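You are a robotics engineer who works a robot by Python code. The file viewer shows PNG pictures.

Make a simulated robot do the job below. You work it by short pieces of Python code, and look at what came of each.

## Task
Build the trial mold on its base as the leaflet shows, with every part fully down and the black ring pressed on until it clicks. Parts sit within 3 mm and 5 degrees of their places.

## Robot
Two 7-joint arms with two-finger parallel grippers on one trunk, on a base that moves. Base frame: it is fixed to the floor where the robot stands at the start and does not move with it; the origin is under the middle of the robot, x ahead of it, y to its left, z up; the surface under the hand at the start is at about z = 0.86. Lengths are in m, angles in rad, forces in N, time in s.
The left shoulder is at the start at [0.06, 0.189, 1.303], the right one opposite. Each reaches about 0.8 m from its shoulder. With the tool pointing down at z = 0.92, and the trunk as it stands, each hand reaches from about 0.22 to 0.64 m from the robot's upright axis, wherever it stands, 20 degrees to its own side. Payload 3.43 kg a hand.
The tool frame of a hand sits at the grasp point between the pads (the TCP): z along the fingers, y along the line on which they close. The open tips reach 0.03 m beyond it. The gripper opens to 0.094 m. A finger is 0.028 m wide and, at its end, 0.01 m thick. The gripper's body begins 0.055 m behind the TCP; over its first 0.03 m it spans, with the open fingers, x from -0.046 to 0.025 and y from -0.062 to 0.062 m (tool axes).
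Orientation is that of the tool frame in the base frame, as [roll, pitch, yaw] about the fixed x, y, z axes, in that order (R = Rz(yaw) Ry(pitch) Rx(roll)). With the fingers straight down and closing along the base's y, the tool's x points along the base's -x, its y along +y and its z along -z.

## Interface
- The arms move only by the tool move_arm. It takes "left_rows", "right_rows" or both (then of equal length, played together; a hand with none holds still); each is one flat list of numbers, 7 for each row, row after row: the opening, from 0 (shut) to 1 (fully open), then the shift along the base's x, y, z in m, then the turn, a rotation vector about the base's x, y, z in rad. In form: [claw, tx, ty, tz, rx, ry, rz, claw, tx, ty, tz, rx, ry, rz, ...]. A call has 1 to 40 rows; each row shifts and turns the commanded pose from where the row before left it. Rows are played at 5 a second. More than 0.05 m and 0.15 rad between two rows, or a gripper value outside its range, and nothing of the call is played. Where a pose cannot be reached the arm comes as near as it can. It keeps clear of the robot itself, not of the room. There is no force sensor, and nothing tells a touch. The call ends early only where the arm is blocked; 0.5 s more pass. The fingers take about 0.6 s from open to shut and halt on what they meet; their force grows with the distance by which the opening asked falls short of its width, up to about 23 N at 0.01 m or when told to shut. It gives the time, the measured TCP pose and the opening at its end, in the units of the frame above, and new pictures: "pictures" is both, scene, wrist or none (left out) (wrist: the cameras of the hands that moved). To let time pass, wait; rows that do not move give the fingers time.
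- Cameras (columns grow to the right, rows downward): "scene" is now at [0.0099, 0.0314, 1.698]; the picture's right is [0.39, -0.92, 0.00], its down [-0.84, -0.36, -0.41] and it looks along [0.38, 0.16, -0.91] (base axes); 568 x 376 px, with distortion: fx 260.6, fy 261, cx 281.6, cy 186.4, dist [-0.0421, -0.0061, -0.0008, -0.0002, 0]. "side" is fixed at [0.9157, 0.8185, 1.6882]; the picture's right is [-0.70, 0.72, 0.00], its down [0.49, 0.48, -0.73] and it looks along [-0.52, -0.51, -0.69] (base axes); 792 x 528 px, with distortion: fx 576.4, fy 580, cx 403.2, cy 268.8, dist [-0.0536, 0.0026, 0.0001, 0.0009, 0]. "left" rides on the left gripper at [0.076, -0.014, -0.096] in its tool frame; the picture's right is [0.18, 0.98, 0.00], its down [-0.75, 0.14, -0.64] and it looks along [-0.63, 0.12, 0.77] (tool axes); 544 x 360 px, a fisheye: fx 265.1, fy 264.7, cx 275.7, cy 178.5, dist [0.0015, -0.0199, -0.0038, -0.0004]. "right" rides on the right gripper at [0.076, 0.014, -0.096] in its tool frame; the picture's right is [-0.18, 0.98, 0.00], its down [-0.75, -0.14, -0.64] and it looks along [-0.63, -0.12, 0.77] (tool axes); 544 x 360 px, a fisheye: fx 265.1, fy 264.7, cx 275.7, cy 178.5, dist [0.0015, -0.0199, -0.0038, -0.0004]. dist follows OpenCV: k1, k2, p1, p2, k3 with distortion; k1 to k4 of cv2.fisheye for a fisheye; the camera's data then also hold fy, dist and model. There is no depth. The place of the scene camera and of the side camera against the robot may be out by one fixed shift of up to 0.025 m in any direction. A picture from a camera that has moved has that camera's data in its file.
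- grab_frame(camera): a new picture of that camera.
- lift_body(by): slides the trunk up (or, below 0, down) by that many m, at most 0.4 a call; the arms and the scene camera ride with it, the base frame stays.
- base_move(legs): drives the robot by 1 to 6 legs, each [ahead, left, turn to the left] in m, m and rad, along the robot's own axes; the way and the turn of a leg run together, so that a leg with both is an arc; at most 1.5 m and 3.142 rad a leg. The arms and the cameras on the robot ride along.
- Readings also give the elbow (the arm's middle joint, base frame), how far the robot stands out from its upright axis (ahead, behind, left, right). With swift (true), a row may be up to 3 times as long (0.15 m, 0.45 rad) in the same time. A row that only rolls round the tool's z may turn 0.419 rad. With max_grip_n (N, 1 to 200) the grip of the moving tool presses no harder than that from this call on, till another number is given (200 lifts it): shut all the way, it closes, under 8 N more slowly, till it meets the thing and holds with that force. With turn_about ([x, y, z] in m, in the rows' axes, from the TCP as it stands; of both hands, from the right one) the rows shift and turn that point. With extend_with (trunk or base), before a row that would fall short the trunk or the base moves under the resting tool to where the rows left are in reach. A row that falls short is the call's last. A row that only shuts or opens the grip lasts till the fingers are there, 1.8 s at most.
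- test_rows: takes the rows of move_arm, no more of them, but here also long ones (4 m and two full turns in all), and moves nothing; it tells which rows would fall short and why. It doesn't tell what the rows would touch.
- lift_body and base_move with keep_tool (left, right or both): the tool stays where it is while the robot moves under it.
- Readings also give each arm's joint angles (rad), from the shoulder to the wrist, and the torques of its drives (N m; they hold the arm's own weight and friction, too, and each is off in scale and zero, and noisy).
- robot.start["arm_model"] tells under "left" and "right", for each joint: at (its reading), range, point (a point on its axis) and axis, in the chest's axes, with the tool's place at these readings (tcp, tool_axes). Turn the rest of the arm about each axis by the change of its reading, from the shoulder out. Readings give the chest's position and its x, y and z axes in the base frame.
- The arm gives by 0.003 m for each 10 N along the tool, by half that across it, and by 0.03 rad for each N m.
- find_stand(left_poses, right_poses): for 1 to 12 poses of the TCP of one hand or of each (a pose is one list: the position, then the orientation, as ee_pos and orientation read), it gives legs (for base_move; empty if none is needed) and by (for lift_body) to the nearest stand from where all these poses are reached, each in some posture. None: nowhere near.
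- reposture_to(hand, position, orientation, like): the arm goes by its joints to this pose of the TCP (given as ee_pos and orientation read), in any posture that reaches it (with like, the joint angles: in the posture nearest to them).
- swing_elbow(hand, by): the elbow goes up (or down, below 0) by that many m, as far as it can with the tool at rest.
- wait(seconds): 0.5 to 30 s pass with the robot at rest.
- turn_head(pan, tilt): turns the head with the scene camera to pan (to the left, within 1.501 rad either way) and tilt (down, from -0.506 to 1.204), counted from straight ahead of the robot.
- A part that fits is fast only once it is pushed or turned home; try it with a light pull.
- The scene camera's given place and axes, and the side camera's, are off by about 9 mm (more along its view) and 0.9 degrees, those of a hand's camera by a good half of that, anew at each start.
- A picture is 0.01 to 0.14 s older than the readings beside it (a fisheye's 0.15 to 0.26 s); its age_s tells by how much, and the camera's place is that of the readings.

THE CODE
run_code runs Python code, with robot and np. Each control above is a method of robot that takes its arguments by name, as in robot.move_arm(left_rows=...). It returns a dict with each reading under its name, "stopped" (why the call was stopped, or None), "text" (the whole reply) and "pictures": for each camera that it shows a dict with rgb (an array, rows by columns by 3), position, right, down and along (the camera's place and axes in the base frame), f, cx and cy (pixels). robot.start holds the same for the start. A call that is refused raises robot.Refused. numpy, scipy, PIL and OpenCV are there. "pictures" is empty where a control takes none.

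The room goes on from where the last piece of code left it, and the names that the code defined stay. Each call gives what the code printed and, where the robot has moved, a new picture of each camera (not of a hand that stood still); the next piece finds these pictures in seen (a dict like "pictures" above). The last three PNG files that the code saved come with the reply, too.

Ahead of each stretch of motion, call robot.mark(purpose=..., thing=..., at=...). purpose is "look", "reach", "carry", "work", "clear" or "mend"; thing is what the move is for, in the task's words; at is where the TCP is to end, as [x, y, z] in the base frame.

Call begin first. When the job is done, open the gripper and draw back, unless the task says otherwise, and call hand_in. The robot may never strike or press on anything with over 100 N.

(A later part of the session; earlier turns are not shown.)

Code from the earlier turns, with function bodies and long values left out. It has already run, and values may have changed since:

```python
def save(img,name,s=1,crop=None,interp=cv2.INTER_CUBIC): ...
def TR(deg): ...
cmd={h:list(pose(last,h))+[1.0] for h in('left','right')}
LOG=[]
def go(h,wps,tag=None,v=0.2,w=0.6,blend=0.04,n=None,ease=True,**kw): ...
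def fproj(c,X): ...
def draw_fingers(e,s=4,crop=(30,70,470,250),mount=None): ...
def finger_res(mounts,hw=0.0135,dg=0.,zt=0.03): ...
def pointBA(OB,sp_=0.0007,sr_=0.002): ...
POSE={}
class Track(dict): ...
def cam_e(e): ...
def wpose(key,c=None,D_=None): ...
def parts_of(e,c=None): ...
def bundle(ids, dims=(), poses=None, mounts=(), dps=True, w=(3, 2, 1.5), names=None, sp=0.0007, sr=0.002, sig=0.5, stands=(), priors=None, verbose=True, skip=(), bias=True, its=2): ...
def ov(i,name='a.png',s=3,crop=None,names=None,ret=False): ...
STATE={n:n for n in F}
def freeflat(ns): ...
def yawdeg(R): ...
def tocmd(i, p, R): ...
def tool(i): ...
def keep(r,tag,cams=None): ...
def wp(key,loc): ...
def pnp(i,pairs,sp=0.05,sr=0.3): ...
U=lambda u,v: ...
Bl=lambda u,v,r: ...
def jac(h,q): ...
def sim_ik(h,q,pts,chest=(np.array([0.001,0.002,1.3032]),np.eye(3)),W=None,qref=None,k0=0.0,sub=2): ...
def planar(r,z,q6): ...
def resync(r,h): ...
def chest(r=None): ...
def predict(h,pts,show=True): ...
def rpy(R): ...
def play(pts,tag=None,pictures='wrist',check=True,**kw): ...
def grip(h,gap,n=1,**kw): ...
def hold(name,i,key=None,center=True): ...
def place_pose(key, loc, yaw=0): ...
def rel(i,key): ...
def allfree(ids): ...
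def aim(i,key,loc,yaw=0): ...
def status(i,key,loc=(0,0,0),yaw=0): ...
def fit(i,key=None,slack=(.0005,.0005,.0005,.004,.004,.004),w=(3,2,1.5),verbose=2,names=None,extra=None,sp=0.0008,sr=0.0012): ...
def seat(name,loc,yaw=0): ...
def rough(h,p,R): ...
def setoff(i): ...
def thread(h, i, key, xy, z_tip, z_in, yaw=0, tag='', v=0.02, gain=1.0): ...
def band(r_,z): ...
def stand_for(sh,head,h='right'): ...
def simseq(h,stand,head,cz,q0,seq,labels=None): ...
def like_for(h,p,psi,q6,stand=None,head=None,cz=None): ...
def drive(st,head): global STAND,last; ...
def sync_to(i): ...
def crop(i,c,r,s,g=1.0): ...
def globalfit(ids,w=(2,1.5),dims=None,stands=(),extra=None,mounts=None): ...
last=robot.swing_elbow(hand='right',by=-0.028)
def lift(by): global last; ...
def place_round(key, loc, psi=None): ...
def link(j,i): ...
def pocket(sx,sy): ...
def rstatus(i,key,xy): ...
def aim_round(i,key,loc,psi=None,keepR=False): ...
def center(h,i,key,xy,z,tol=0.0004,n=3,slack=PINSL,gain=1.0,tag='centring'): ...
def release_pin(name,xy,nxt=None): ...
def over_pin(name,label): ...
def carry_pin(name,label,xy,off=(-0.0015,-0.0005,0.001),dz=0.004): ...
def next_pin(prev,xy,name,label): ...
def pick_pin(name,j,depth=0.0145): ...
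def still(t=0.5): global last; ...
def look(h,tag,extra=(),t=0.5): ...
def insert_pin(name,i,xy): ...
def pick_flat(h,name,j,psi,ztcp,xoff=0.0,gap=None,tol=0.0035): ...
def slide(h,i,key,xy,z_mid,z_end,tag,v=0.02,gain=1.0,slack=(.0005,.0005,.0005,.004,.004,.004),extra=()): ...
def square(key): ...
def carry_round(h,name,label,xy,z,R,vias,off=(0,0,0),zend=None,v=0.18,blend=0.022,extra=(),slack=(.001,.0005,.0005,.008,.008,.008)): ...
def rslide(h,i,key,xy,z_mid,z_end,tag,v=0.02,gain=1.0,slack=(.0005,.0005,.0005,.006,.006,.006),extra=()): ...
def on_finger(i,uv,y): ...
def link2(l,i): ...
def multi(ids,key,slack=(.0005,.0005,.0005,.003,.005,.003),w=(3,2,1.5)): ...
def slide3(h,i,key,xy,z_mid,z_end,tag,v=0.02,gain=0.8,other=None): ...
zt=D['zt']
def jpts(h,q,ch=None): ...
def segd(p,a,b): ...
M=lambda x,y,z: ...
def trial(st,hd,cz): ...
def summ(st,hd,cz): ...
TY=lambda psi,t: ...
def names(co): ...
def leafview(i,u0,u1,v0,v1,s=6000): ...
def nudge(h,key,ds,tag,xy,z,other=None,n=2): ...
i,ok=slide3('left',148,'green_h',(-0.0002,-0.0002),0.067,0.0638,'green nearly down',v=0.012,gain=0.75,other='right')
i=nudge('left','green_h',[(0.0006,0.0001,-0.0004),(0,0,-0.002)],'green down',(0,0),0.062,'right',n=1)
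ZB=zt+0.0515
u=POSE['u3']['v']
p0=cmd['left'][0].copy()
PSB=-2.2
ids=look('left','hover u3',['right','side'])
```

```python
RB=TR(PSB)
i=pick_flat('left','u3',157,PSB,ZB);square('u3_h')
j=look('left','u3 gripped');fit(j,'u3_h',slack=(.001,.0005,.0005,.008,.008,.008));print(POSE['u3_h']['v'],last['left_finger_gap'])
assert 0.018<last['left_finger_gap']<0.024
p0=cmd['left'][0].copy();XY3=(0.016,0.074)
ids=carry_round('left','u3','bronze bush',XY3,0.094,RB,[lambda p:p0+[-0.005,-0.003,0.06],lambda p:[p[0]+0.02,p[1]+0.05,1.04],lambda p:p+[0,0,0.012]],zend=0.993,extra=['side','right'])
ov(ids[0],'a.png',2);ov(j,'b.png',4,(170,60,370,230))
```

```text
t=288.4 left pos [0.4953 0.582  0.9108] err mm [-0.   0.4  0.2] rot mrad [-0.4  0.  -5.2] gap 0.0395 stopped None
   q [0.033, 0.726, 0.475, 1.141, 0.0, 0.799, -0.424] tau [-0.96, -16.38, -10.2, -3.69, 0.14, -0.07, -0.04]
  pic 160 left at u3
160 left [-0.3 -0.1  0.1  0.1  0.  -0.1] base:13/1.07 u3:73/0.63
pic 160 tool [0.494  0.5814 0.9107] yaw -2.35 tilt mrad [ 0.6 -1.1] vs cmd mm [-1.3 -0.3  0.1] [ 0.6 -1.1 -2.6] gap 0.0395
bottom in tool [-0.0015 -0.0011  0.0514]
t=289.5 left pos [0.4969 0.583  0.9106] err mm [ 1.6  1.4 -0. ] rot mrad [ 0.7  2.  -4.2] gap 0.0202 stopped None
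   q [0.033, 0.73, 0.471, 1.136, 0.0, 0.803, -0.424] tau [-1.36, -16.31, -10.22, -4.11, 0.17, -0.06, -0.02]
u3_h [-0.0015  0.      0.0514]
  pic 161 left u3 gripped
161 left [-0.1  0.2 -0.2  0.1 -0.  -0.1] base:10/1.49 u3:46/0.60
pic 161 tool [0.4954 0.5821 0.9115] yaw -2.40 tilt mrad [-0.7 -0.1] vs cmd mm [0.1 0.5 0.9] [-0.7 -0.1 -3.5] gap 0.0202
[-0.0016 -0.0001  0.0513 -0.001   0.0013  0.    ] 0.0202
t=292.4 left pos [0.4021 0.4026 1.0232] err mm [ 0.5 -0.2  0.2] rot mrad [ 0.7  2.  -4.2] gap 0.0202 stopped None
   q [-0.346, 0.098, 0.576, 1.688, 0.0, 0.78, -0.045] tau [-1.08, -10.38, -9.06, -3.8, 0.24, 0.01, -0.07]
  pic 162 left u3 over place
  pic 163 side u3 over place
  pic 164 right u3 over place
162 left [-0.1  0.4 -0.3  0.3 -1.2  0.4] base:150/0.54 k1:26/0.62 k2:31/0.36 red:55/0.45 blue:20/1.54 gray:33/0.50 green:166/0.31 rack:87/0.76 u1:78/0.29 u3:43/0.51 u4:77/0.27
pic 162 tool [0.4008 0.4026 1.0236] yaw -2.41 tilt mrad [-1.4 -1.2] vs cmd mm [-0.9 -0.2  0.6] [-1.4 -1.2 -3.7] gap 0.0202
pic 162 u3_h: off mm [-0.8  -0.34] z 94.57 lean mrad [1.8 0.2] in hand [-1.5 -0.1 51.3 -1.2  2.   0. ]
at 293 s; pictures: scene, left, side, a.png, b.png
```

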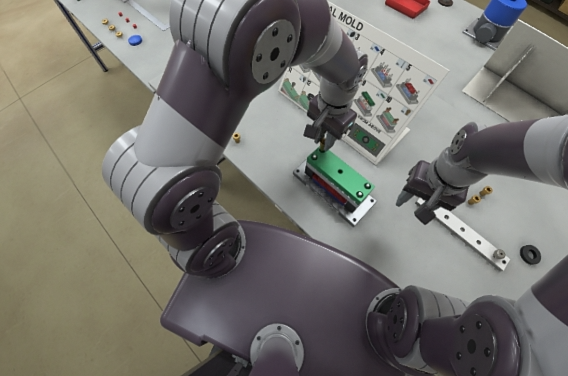

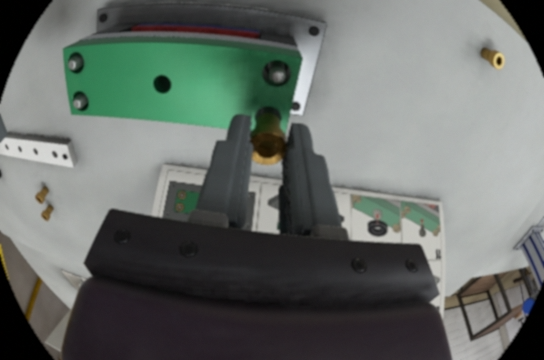

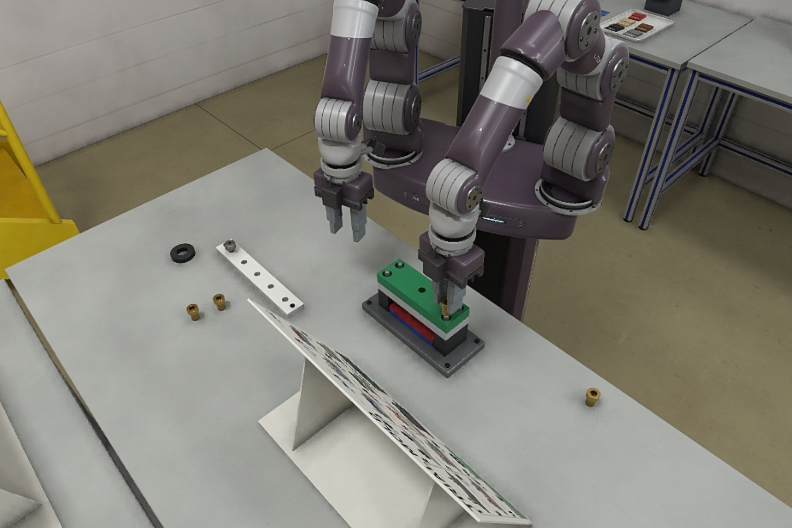

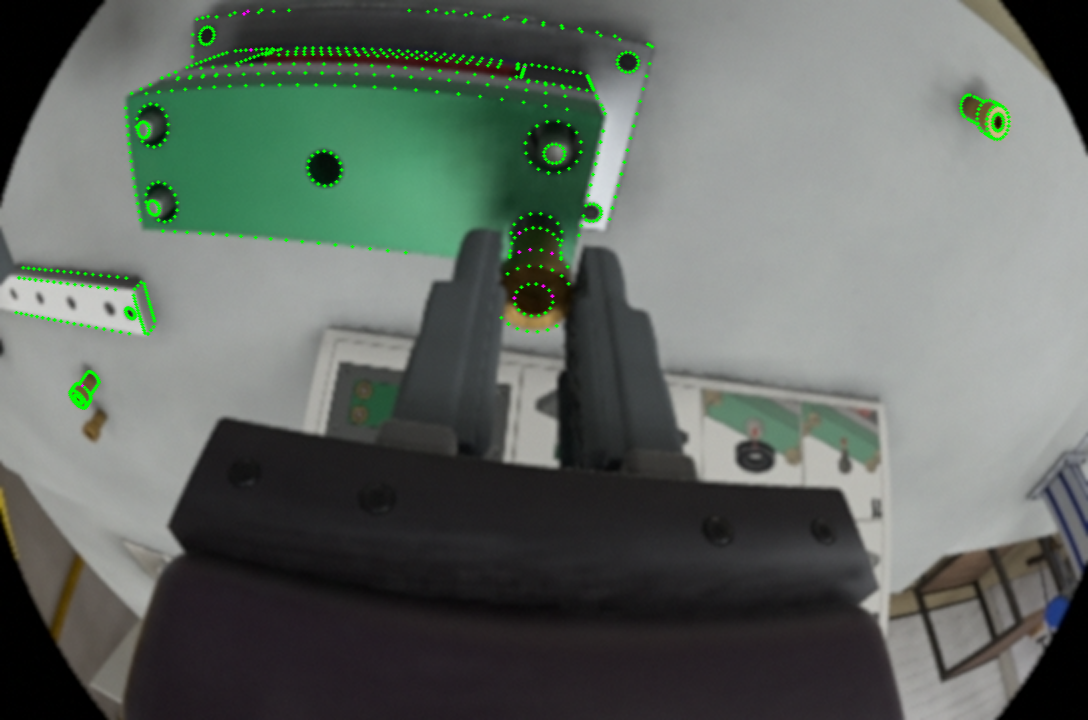

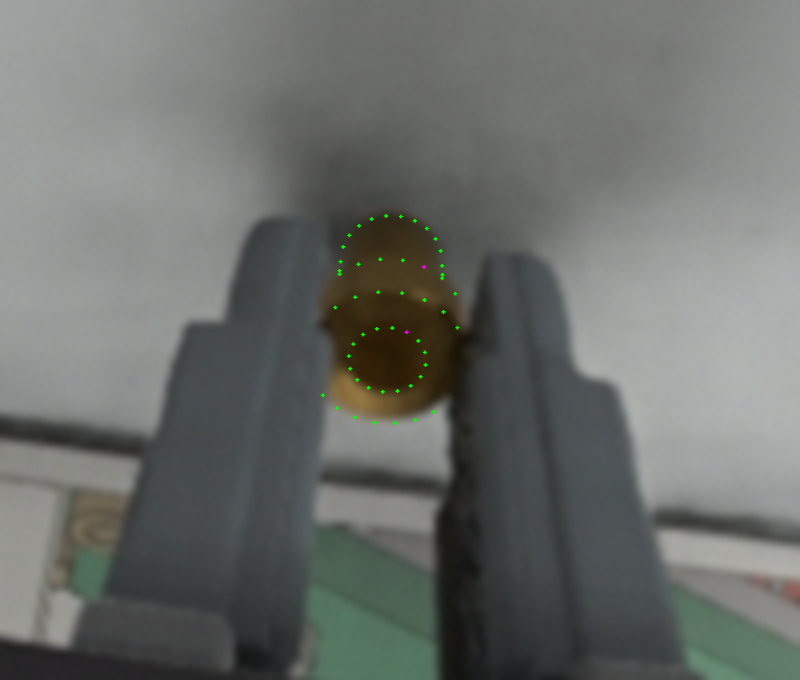

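```python
def rmulti(ids,key,slack=(.0006,.0004,.0004,.006,.006,.006),w=(3,2,1.5)):
    link(ids[1],ids[0])
    if len(ids)>2: link2(ids[2],ids[0])
    bundle(ids,poses={key:range(5)},priors={key:(POSE[key]['v'].copy(),slack)},w=w,verbose=2,sp=0.0008,sr=0.001,names=[n for n in STATE if STATE[n][-2:] in('_m','_h') or n=='base'])
XY3=np.array((0.01585,0.0739))
rmulti(ids,'u3_h');rstatus(ids[0],'u3_h',XY3)
i,ok=rslide('left',ids[0],'u3_h',XY3,0.0915,0.080,'u3 entering',v=0.018,gain=0.7);print(ok)
ov(i,'a.png',2)
```

```text
162 left [-0.1  0.4 -0.3  0.2 -0.7  0.3] base:151/0.54 k1:26/0.68 k2:32/0.30 red:55/0.50 blue:22/1.54 gray:33/0.57 green:166/0.33 u3:43/0.44
163 side [ 0.  0. -0.  0. -0. -0.] base:168/0.36 k1:28/0.21 k2:45/0.26 red:52/0.35 blue:30/0.23 gray:54/0.11 green:152/0.07 u3:31/0.36
164 right [ 0.2 -0.6 -0.4 -0.7 -0.2  0.3] base:195/0.32 k1:51/0.39 k2:30/0.34 red:41/1.13 blue:25/0.25 gray:62/0.28 green:191/0.17 u3:37/0.30
pic 162 u3_h: off mm [-0.84 -0.24] z 94.68 lean mrad [2.  0.7] in hand [-1.4 -0.1 51.3 -0.9  1.7  0. ]
t=294.5 left pos [0.4031 0.4024 1.0083] err mm [ 0.9 -0.5 -0. ] rot mrad [-0.4  5.  -5.2] gap 0.0202 stopped None
   q [-0.344, 0.124, 0.595, 1.681, 0.0, 0.742, -0.047] tau [-1.28, -10.49, -9.46, -4.2, 0.12, -0.15, -0.03]
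  pic 165 left u3 entering
165 left [-0.9  0.2 -0.3 -0.8 -1.  -1.2] base:146/0.57 k1:26/0.52 k2:32/0.45 red:55/0.52 blue:19/1.72 gray:33/0.49 green:161/0.28 rack:83/0.79 u1:76/0.20 u3:34/0.58 u4:78/0.29
pic 165 tool [0.4024 0.4033 1.0086] yaw -2.39 tilt mrad [-1.2 -0.7] vs cmd mm [0.2 0.3 0.3] [-1.2 -0.7 -3.3] gap 0.0202
pic 165 u3_h: off mm [0.91 0.35] z 79.75 lean mrad [ 2.6 -0.3] in hand [-1.5 -0.3 51.2 -1.5  2.3  0. ]
slip [-0.1 -0.2 -0.  -0.6  0.6  0. ]
True
at 295 s; pictures: scene, left, side, a.png
```

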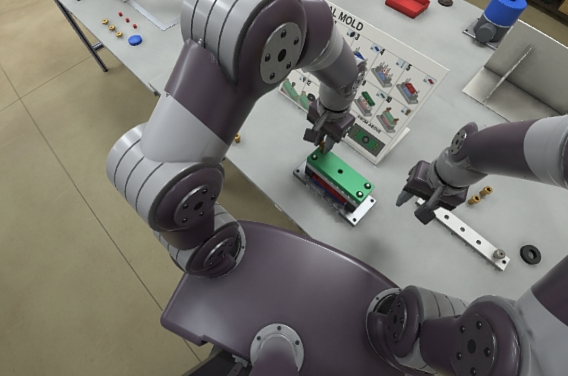

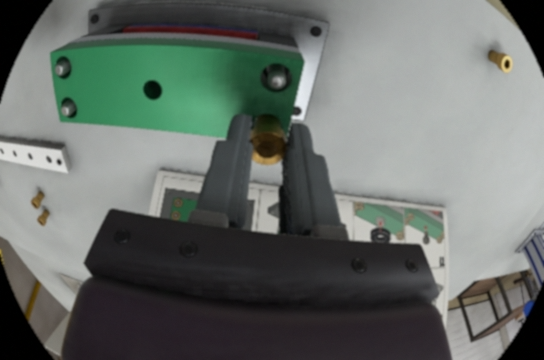

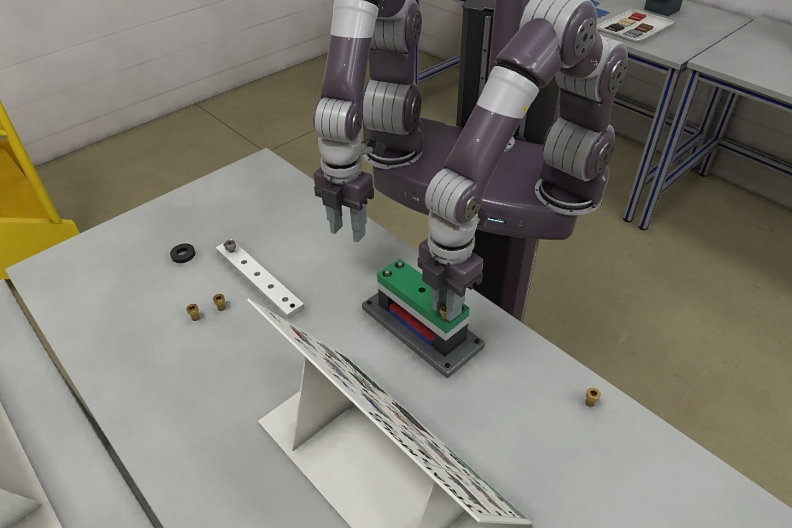

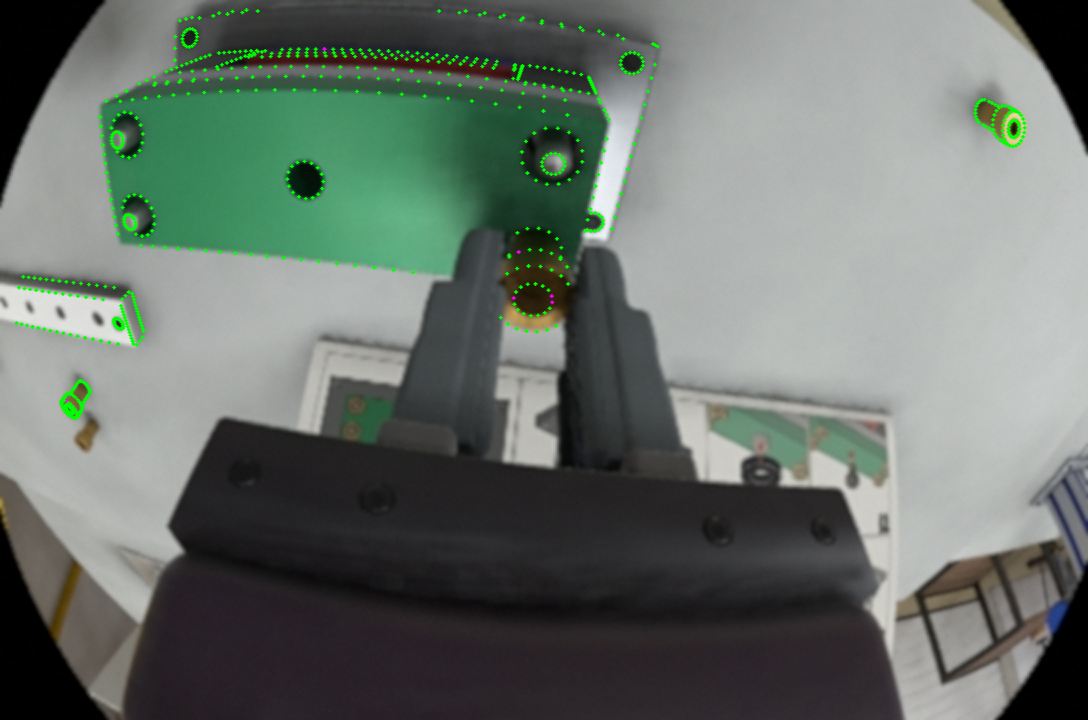

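```python
i,ok=rslide('left',165,'u3_h',XY3,None,0.0638,'u3 down',v=0.022,gain=0.5);print(ok)
ov(i,'a.png',4,(170,40,370,210))
```

```text
t=296.6 left pos [0.4038 0.4025 0.994 ] err mm [ 2.1 -0.3  1.6] rot mrad [-0.5  2.  -5.2] gap 0.0202 stopped None
   q [-0.342, 0.145, 0.616, 1.682, 0.002, 0.696, -0.051] tau [-0.9, -9.98, -8.64, -3.45, -0.08, -0.14, 0.0]
  pic 166 left u3 down
166 left [-1.3  0.  -0.9 -2.2 -1.2  0.5] base:143/0.63 k1:25/0.50 k2:29/0.54 red:50/0.49 blue:16/1.09 gray:33/0.46 green:151/0.26 rack:77/0.90 u1:78/0.25 u3:36/0.55 u4:78/0.27
pic 166 tool [0.4024 0.4031 0.9939] yaw -2.42 tilt mrad [-0.4 -2.7] vs cmd mm [0.6 0.3 1.5] [-0.3 -2.7 -3.9] gap 0.0202
pic 166 u3_h: off mm [0.84 0.37] z 65.01 lean mrad [ 0.4 -0.6] in hand [-1.4 -0.1 51.2 -0.8  2.1  0. ]
slip [ 0.1  0.1  0.   0.7 -0.3  0. ]
True
at 297 s; pictures: scene, left, side, a.png
```

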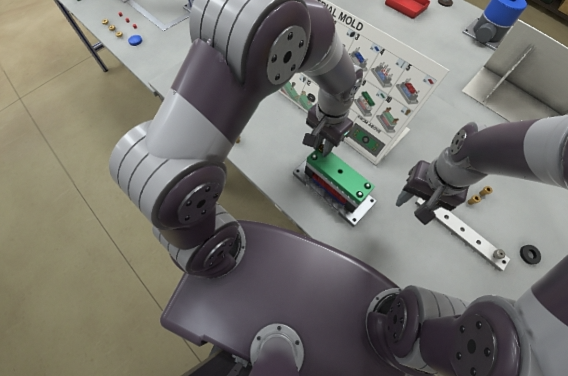

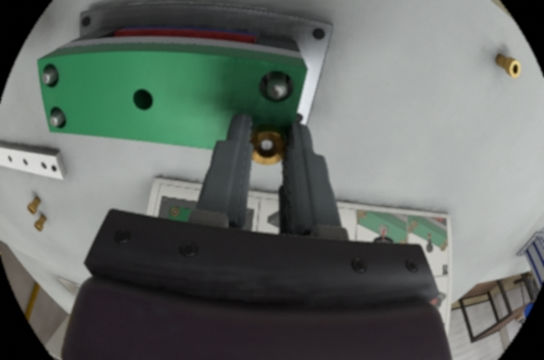

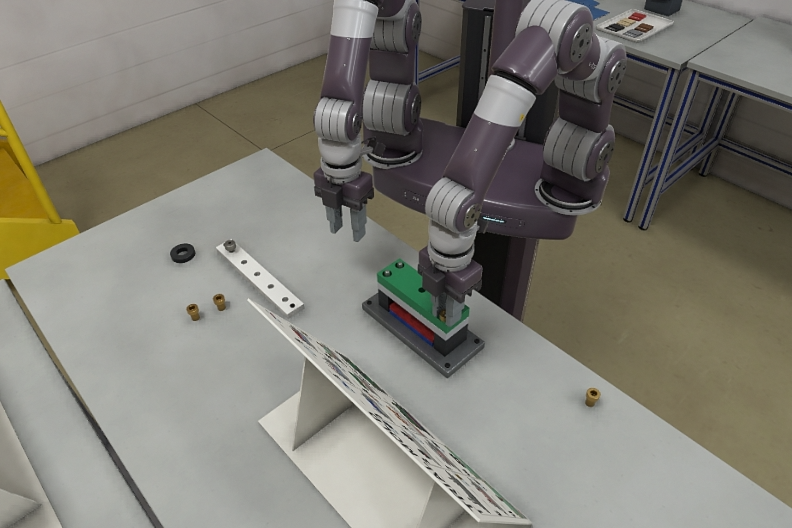

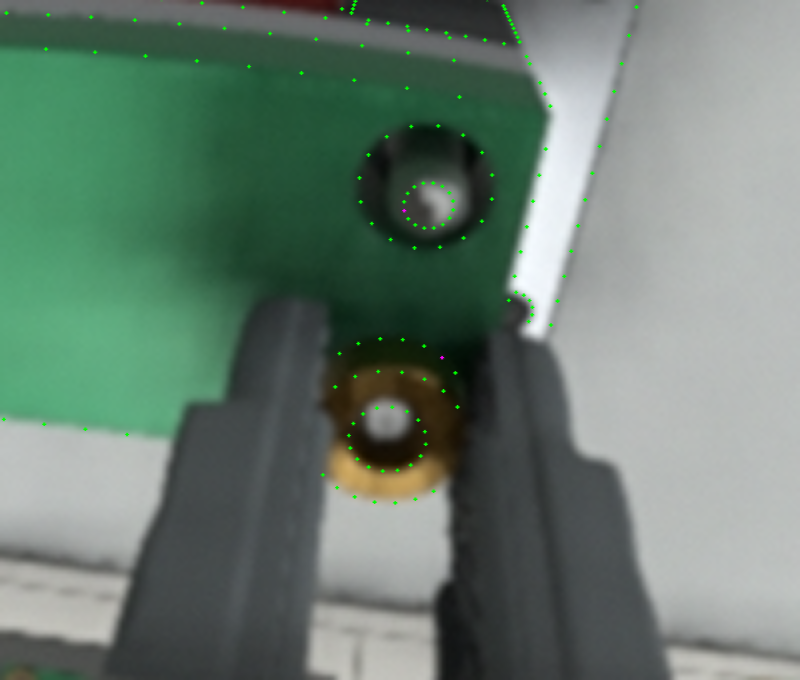

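```python
robot.mark(purpose='clear',thing='bronze bush',at=[0.40,0.405,1.025])
grip('left',0.034);seat('u3',(0.016,0.074,0.0648))
u=POSE['u4']['v'];robot.mark(purpose='reach',thing='bronze bush',at=[float(u[0]),float(u[1]),float(ZB)])
p0=cmd['left'][0].copy()
go('left',[(p0+[0,0,0.032],None,None),(np.array([0.355,0.53,1.02]),None,0.04),(np.array([u[0],u[1],0.97]),None,0.04),(np.array([u[0],u[1],0.945]),None,0.04)],v=0.2,blend=0.025)
ids=look('left','hover u4',['right','side'])
fit(ids[0],extra={'u4':[0,1]});print(POSE['u4']['v'])
bundle(ids[1:],poses={'green_m':[0,1,5],'u3_m':[0,1,2]},w=(2,1.5),verbose=2);print(POSE['green_m']['v'],POSE['u3_m']['v'])
ov(ids[0],'a.png',2);save(LOG[ids[2]]['rgb'],'b.png',7,(365,250,485,360))
```

```text
t=297.7 left pos [0.4032 0.4014 0.9935] err mm [ 1.5 -1.4  1.1] rot mrad [-0.4  4.  -5.2] gap 0.0341 stopped None
   q [-0.346, 0.147, 0.618, 1.681, 0.0, 0.696, -0.047] tau [-1.26, -10.25, -9.14, -3.74, 0.17, -0.02, -0.03]
t=300.4 left pos [0.3094 0.6501 0.945 ] err mm [0.7 0.6 0. ] rot mrad [-0.6 -1.   3.8] gap 0.0406 stopped None
   q [0.405, 0.251, 0.667, 1.651, 0.0, 0.571, -0.789] tau [-1.09, -11.38, -8.61, -3.14, 0.09, -0.07, 0.0]
  pic 167 left hover u4
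  pic 168 right hover u4
  pic 169 side hover u4
167 left [-0.7  0.3 -1.6  0.8  0.4 -0.2] base:50/0.72 k2:61/0.64 red:8/0.08 blue:9/1.00 gray:35/0.39 green:20/0.29 u4:72/0.45
pic 167 tool [0.3085 0.6502 0.9446] yaw -1.94 tilt mrad [ 1.1 -1.7] vs cmd mm [-0.2  0.6 -0.4] [ 1.1 -1.7  4.5] gap 0.0406
[0.3087 0.65   0.     0.     0.     0.    ]
168 right [-0.9  0.  -0.9 -0.8  0.5  1.1] base:187/0.41 k1:51/0.37 k2:30/0.40 red:49/0.41 blue:20/1.18 gray:60/0.25 green:177/0.17 rack:107/0.59 ring:59/0.12 u3:60/0.24 spr:44/0.47
169 side [ 0.  0. -0.  0. -0. -0.] base:187/0.38 k1:28/0.21 k2:43/0.23 red:51/0.33 blue:30/0.22 gray:55/0.12 green:174/0.06 rack:132/0.27 ring:60/0.06 u1:75/0.16 u2:77/0.14 u3:59/0.18 u4:76/0.22 spr:44/0.23
[ 0.0002 -0.0003  0.0626  0.      0.      0.0045] [0.0166 0.0747 0.0645 0.     0.     0.    ]
at 301 s; pictures: scene, left, side, a.png, b.png
```

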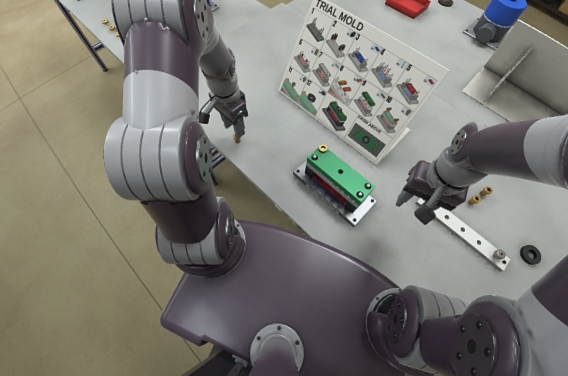

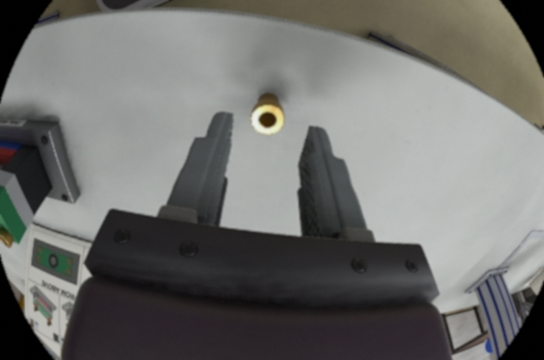

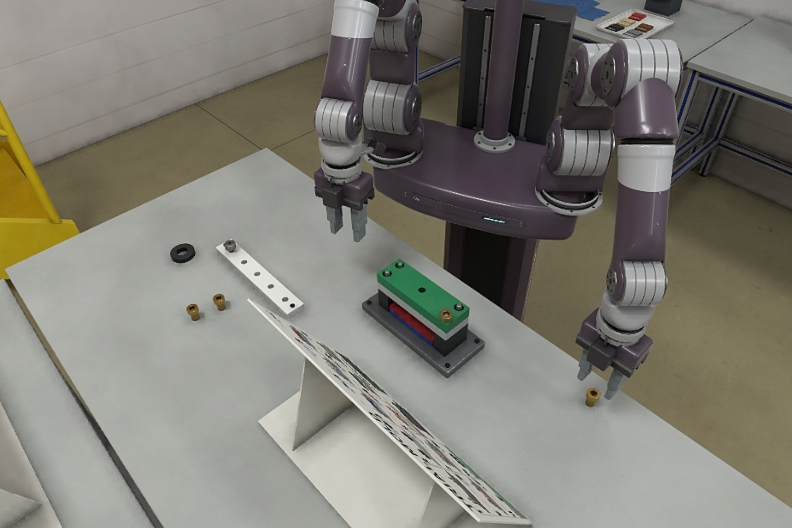

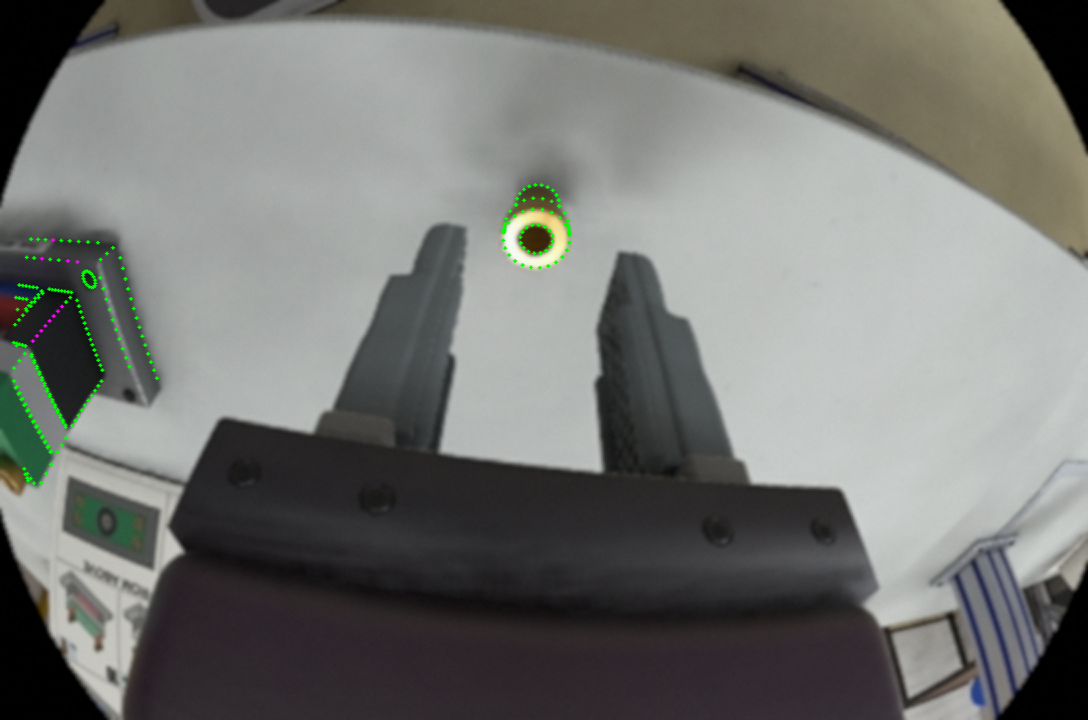

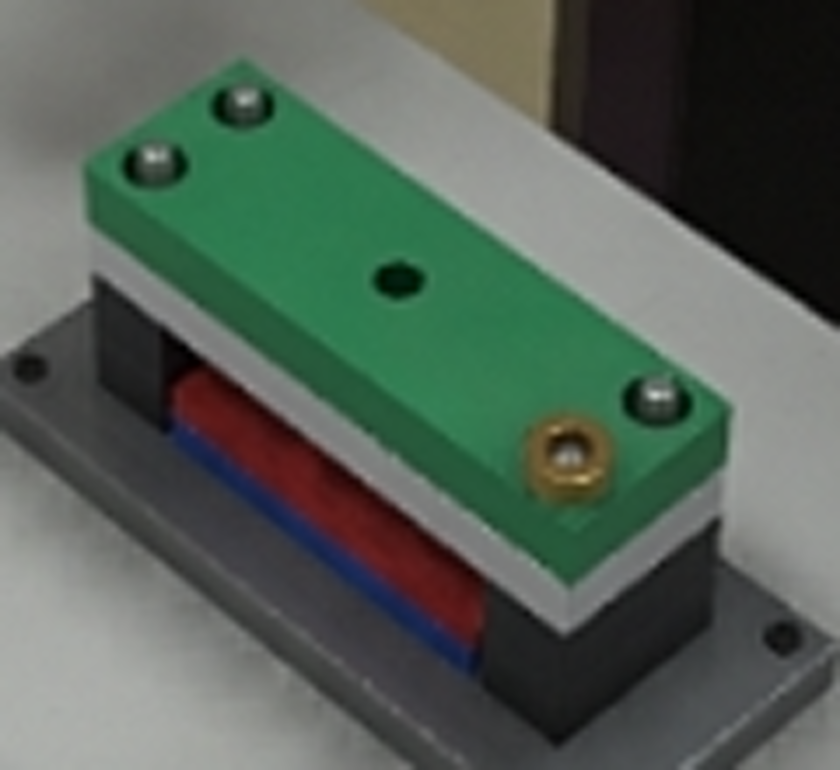

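```python
i=pick_flat('left','u4',167,PSB,ZB+0.0003);square('u4_h')
assert 0.018<last['left_finger_gap']<0.024
p0=cmd['left'][0].copy();XY4=np.array((-0.01605,0.0738))
ids=carry_round('left','u4','bronze bush',XY4,0.094,RB,[lambda p:p0+[0.003,-0.005,0.06],lambda p:[p[0]-0.012,p[1]+0.06,1.04],lambda p:p+[0,0,0.012]],zend=0.993,extra=['side','right'])
rmulti(ids,'u4_h');rstatus(ids[0],'u4_h',XY4)
ov(ids[0],'a.png',2)
```

```text
t=302.1 left pos [0.31   0.6501 0.9125] err mm [1.1 0.7 1. ] rot mrad [-0.6 -1.   3.8] gap 0.0406 stopped None
   q [0.403, 0.323, 0.705, 1.621, -0.002, 0.49, -0.785] tau [-1.53, -12.16, -8.74, -2.84, 0.1, -0.06, 0.0]
  pic 170 left at u4
170 left [ 0.   0.4 -0.7  0.4  0.2  0.2] base:39/0.62 k2:41/0.38 gray:10/0.15 u4:74/0.30
pic 170 tool [0.309  0.6494 0.9119] yaw -1.87 tilt mrad [-0.1 -0.8] vs cmd mm [ 0.2 -0.   0.4] [-0.1 -0.8  5.7] gap 0.0406
bottom in tool [0.0006 0.0002 0.0526]
t=303.2 left pos [0.3101 0.6501 0.9127] err mm [1.2 0.7 1.2] rot mrad [-0.6 -1.   3.8] gap 0.0211 stopped None
   q [0.403, 0.323, 0.705, 1.621, -0.002, 0.492, -0.785] tau [-1.35, -11.84, -8.83, -2.86, 0.12, -0.03, 0.01]
u4_h [0.0006 0.     0.0526]
t=306.1 left pos [0.372  0.402  1.0246] err mm [ 0.3 -1.8  0.4] rot mrad [-0.6  1.   3.8] gap 0.0211 stopped None
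   q [-0.342, 0.012, 0.583, 1.81, -0.002, 0.737, -0.042] tau [-0.91, -9.33, -8.52, -3.84, 0.23, -0.09, -0.08]
  pic 171 left u4 over place
  pic 172 side u4 over place
  pic 173 right u4 over place
171 left [-1.2  0.4 -0.5  0.  -0.7 -0.5] base:129/0.45 k1:26/0.38 k2:35/0.21 red:35/0.16 blue:29/0.92 gray:41/0.47 green:142/0.18 rack:95/0.90 u1:23/0.13 u3:18/0.59 u4:44/0.60
pic 171 tool [0.3714 0.4043 1.0246] yaw -1.90 tilt mrad [-0.3  0.2] vs cmd mm [-0.3  0.4  0.4] [-0.3  0.2  5.3] gap 0.0211
pic 171 u4_h: off mm [0.42 0.38] z 94.57 lean mrad [ 2.8 -0.9] in hand [-0.2 -0.2 52.4 -1.2  1.9  0. ]
171 left [-1.2  0.4 -0.4  0.1 -0.5 -0.3] base:129/0.45 k1:25/0.36 k2:35/0.17 red:34/0.19 blue:29/0.98 gray:41/0.48 green:142/0.19 u3:17/0.59 u4:43/0.56
172 side [ 0. -0. -0.  0. -0.  0.] base:172/0.36 k1:28/0.21 k2:47/0.28 red:52/0.33 blue:30/0.25 gray:50/0.10 green:166/0.07 u3:60/0.33 u4:32/0.28
173 right [ 0.4 -0.3 -1.3 -1.   0.4 -0.5] base:181/0.47 k1:50/0.30 k2:30/0.34 red:40/1.16 blue:25/0.29 gray:66/0.25 green:170/0.15 u3:60/0.24 u4:19/0.19
pic 171 u4_h: off mm [0.25 0.45] z 94.76 lean mrad [ 3.6 -0.9] in hand [-0.  -0.2 52.3 -1.2  2.5  0. ]
at 307 s; pictures: scene, left, side, a.png
```

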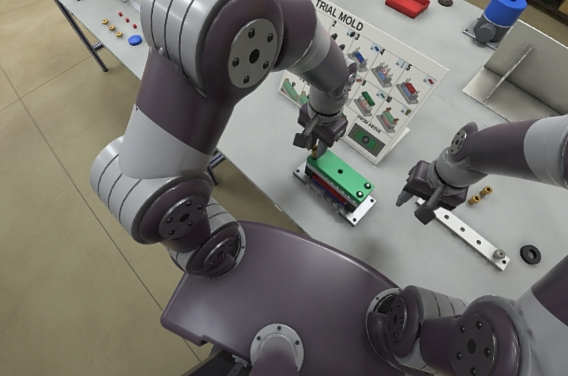

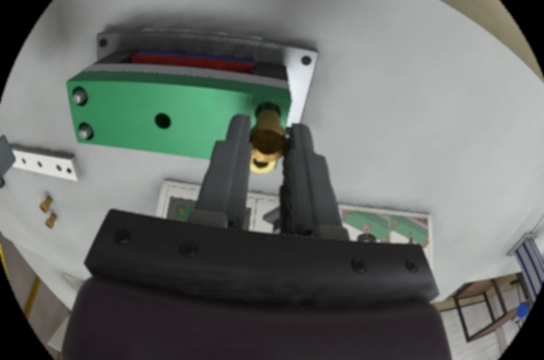

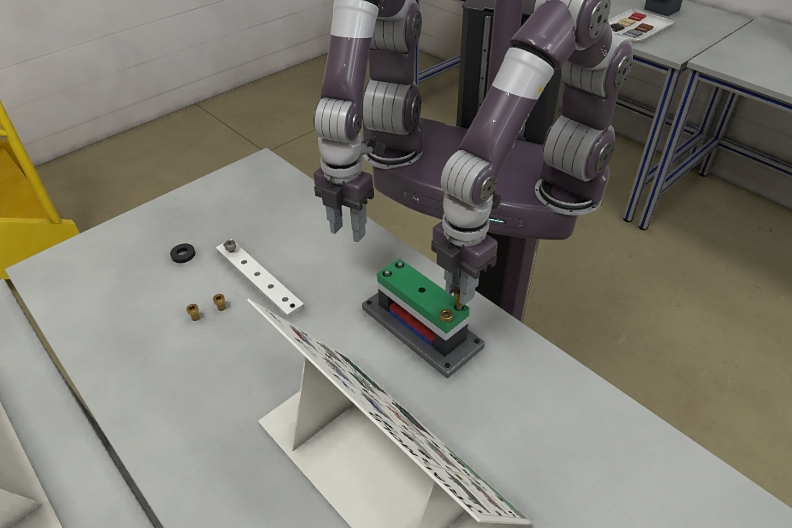

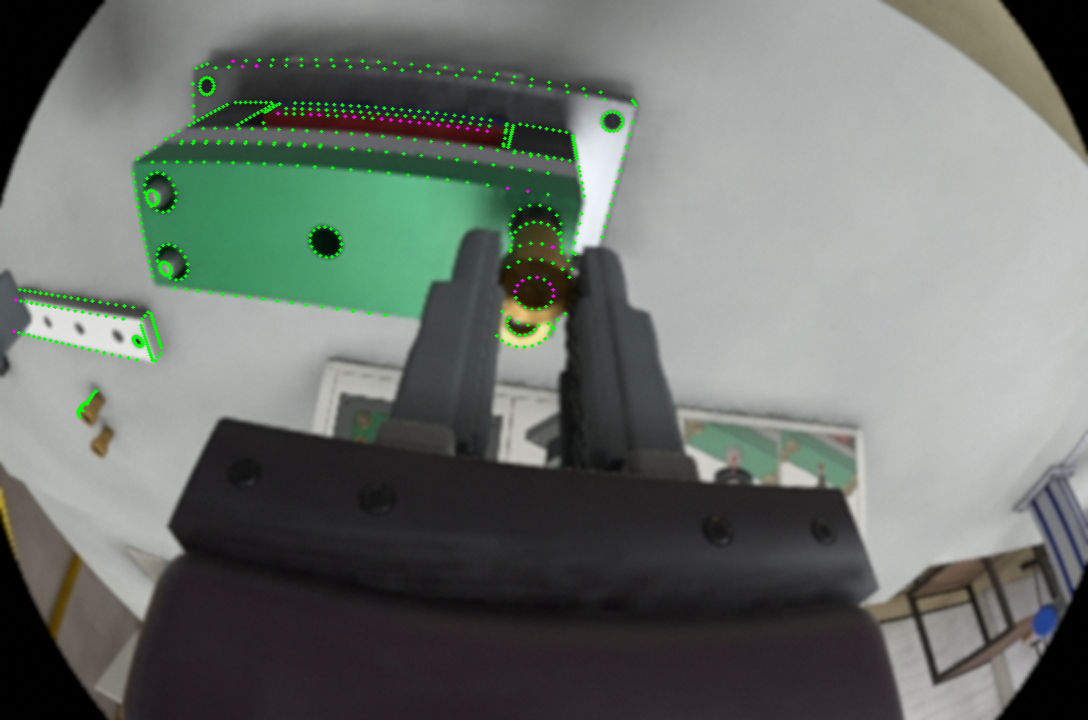

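```python
i,ok=rslide('left',ids[0],'u4_h',XY4,0.0915,0.080,'u4 entering',v=0.018,gain=0.7);print(ok)
if ok:
    i,ok=rslide('left',i,'u4_h',XY4,None,0.0638,'u4 down',v=0.022,gain=0.5);print(ok)
ov(i,'a.png',4,(170,40,370,210))
```

```text
t=308.2 left pos [0.3728 0.4031 1.0107] err mm [ 1.3 -0.4  1.2] rot mrad [ 1.6 -1.1  3.8] gap 0.0211 stopped None
   q [-0.342, 0.033, 0.607, 1.812, -0.002, 0.689, -0.04] tau [-1.1, -9.4, -8.42, -3.56, 0.16, 0.02, -0.03]
  pic 174 left u4 entering
174 left [-1.5  0.2 -0.5 -0.5 -0.7  0.1] base:125/0.52 k1:26/0.38 k2:33/0.22 red:38/0.43 blue:29/0.94 gray:41/0.57 green:137/0.20 rack:92/1.00 u1:20/0.15 u3:37/0.62 u4:34/1.01
pic 174 tool [0.3712 0.4038 1.01  ] yaw -1.91 tilt mrad [0.4 0.2] vs cmd mm [-0.4  0.3  0.5] [0.4 0.2 5. ] gap 0.0211
pic 174 u4_h: off mm [ 0.18 -0.05] z 80.17 lean mrad [ 3.8 -1.7] in hand [-0.2 -0.2 52.1 -1.4  2.9  0. ]
slip [-0.1 -0.  -0.1 -0.2  0.4  0. ]
True
t=310.0 left pos [0.372  0.4036 0.9954] err mm [0.5 0.1 2.3] rot mrad [ 1.6 -1.1  3.8] gap 0.0211 stopped None
   q [-0.342, 0.054, 0.632, 1.812, -0.002, 0.642, -0.04] tau [-1.34, -8.43, -7.28, -2.35, 0.19, 0.22, -0.02]
  pic 175 left u4 down
175 left [-1.5  1.9 -0.9  0.3 -0.1 -0.1] base:119/0.47 k1:28/0.34 k2:37/0.49 red:43/0.16 blue:29/0.57 gray:40/0.45 green:120/0.28 rack:77/0.83 u1:20/0.19 u3:44/0.50 u4:35/0.79
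pic 175 tool [0.3707 0.4036 0.9949] yaw -1.89 tilt mrad [ 1. -3.] vs cmd mm [-0.8  0.1  1.8] [ 1.  -3.   5.4] gap 0.0211
pic 175 u4_h: off mm [-0.16 -0.17] z 65.01 lean mrad [ 1.3 -2.3] in hand [-0.1 -0.2 52.2 -1.2  3.5  0. ]
slip [0.  0.  0.1 0.1 0.7 0. ]
True
at 311 s; pictures: scene, left, side, a.png
```

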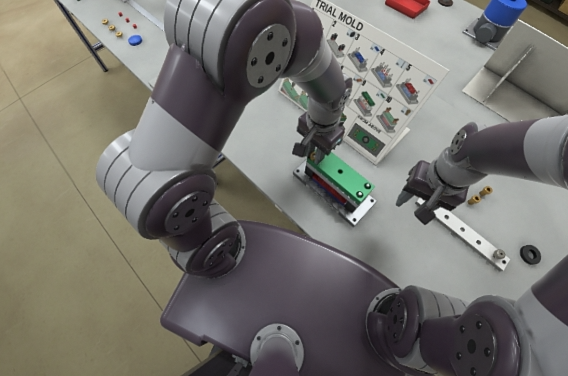

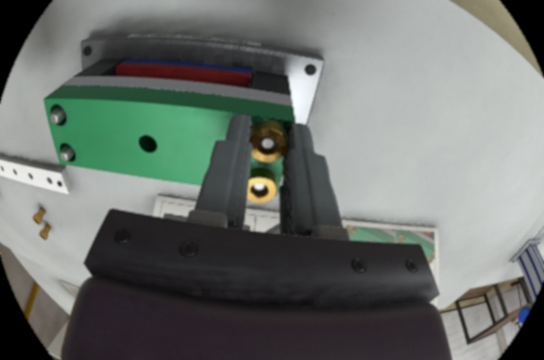

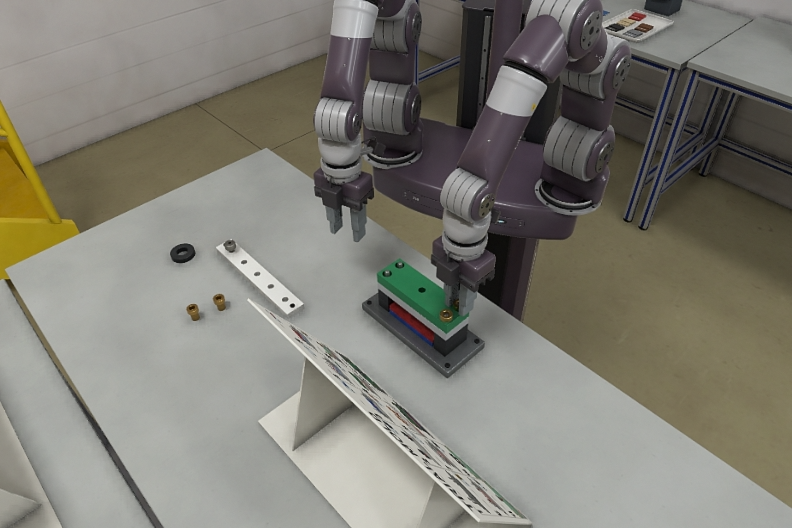

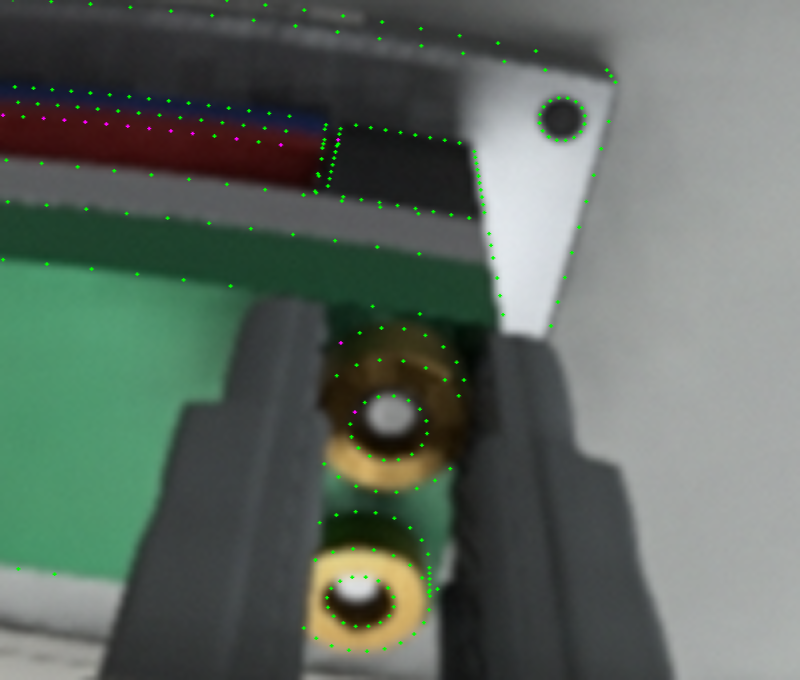

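```python
robot.mark(purpose='clear',thing='bronze bush',at=[0.35,0.53,1.03])
grip('left',0.034);seat('u4',(-0.016,0.074,0.0645))
p0=cmd['left'][0].copy()
go('left',[(p0+[0,0,0.035],None,None),(np.array([0.35,0.53,1.035]),TR(-12),0.094)],v=0.16,blend=0.02)
u=POSE['u1']['v'];robot.mark(purpose='reach',thing='bronze bush',at=[float(u[0]),float(u[1]),float(ZB)])
go('right',[(np.array([u[0]-0.015,u[1]+0.01,0.975]),RB,0.04),(np.array([u[0],u[1],0.945]),RB,0.04)],v=0.2,blend=0.025)
ids=look('right','hover u1',['left','side'])
fit(ids[0],extra={'u1':[0,1],'u2':[0,1]});print(POSE['u1']['v'],POSE['u2']['v'])
bundle(ids[1:],poses={'green_m':[0,1,5],'u3_m':[0,1,2],'u4_m':[0,1,2]},w=(3,2,1.5),verbose=2);print(POSE['green_m']['v'],POSE['u3_m']['v'],POSE['u4_m']['v'])
ov(ids[0],'a.png',2);ov(ids[1],'b.png',2)
```

```text
t=311.2 left pos [0.3719 0.4022 0.9942] err mm [ 0.4 -1.3  1.1] rot mrad [1.6 0.9 3.8] gap 0.0341 stopped None
   q [-0.344, 0.059, 0.632, 1.81, -0.002, 0.641, -0.038] tau [-0.96, -9.16, -8.71, -3.64, 0.19, 0.11, -0.07]
t=313.2 left pos [0.3511 0.5295 1.0333] err mm [ 1.1 -0.5 -1.7] rot mrad [-0.1  7.2 -4.1] gap 0.0935 stopped None
   q [0.047, 0.023, 0.555, 1.791, -0.002, 0.778, -0.606] tau [-1.61, -9.44, -8.4, -3.67, 0.1, -0.05, 0.0]
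t=316.1 right pos [0.6223 0.0092 0.9444] err mm [ 1.6 -0.3 -0.6] rot mrad [ 1.6 -0.1  3.8] gap 0.0401 stopped None
   q [0.431, 0.628, 0.311, 1.475, 0.0, 0.724, -0.047] tau [-0.52, -16.08, -13.21, -5.02, -0.06, -0.09, 0.02]
  pic 176 right hover u1
  pic 177 left hover u1
  pic 178 side hover u1
176 right [ 1.9 -0.7 -0.5  0.1 -0.1  0.5] rack:38/0.76 ring:59/0.18 u1:72/0.35 u2:76/0.25 spr:44/0.75
pic 176 tool [0.6213 0.0103 0.9452] yaw -1.87 tilt mrad [-1.3  1.1] vs cmd mm [0.7 0.8 0.2] [-1.3  1.1  5.8] gap 0.0401
[0.6202 0.0091 0.     0.     0.     0.    ] [ 0.671 -0.005  0.     0.     0.     0.   ]
177 left [-0.4  0.8  1.  -1.9 -1.5  0.5] base:144/0.87 k1:28/0.57 k2:37/0.48 red:38/0.26 blue:29/0.79 gray:44/0.56 green:115/0.15 rack:57/0.60 ring:30/0.16 u4:25/0.40
178 side [-0.  0. -0.  0.  0. -0.] base:172/0.36 k1:28/0.21 k2:42/0.30 red:50/0.36 blue:30/0.22 gray:49/0.12 green:156/0.05 rack:127/0.28 ring:46/0.22 u1:66/0.23 u2:77/0.15 u3:60/0.22 u4:59/0.21 spr:44/0.28
[ 0.0001 -0.0002  0.0626  0.      0.      0.004 ] [0.0176 0.0753 0.0655 0.     0.     0.    ] [-0.0163  0.0739  0.0642  0.      0.      0.    ]
at 317 s; pictures: scene, right, left, side, a.png, b.png
```

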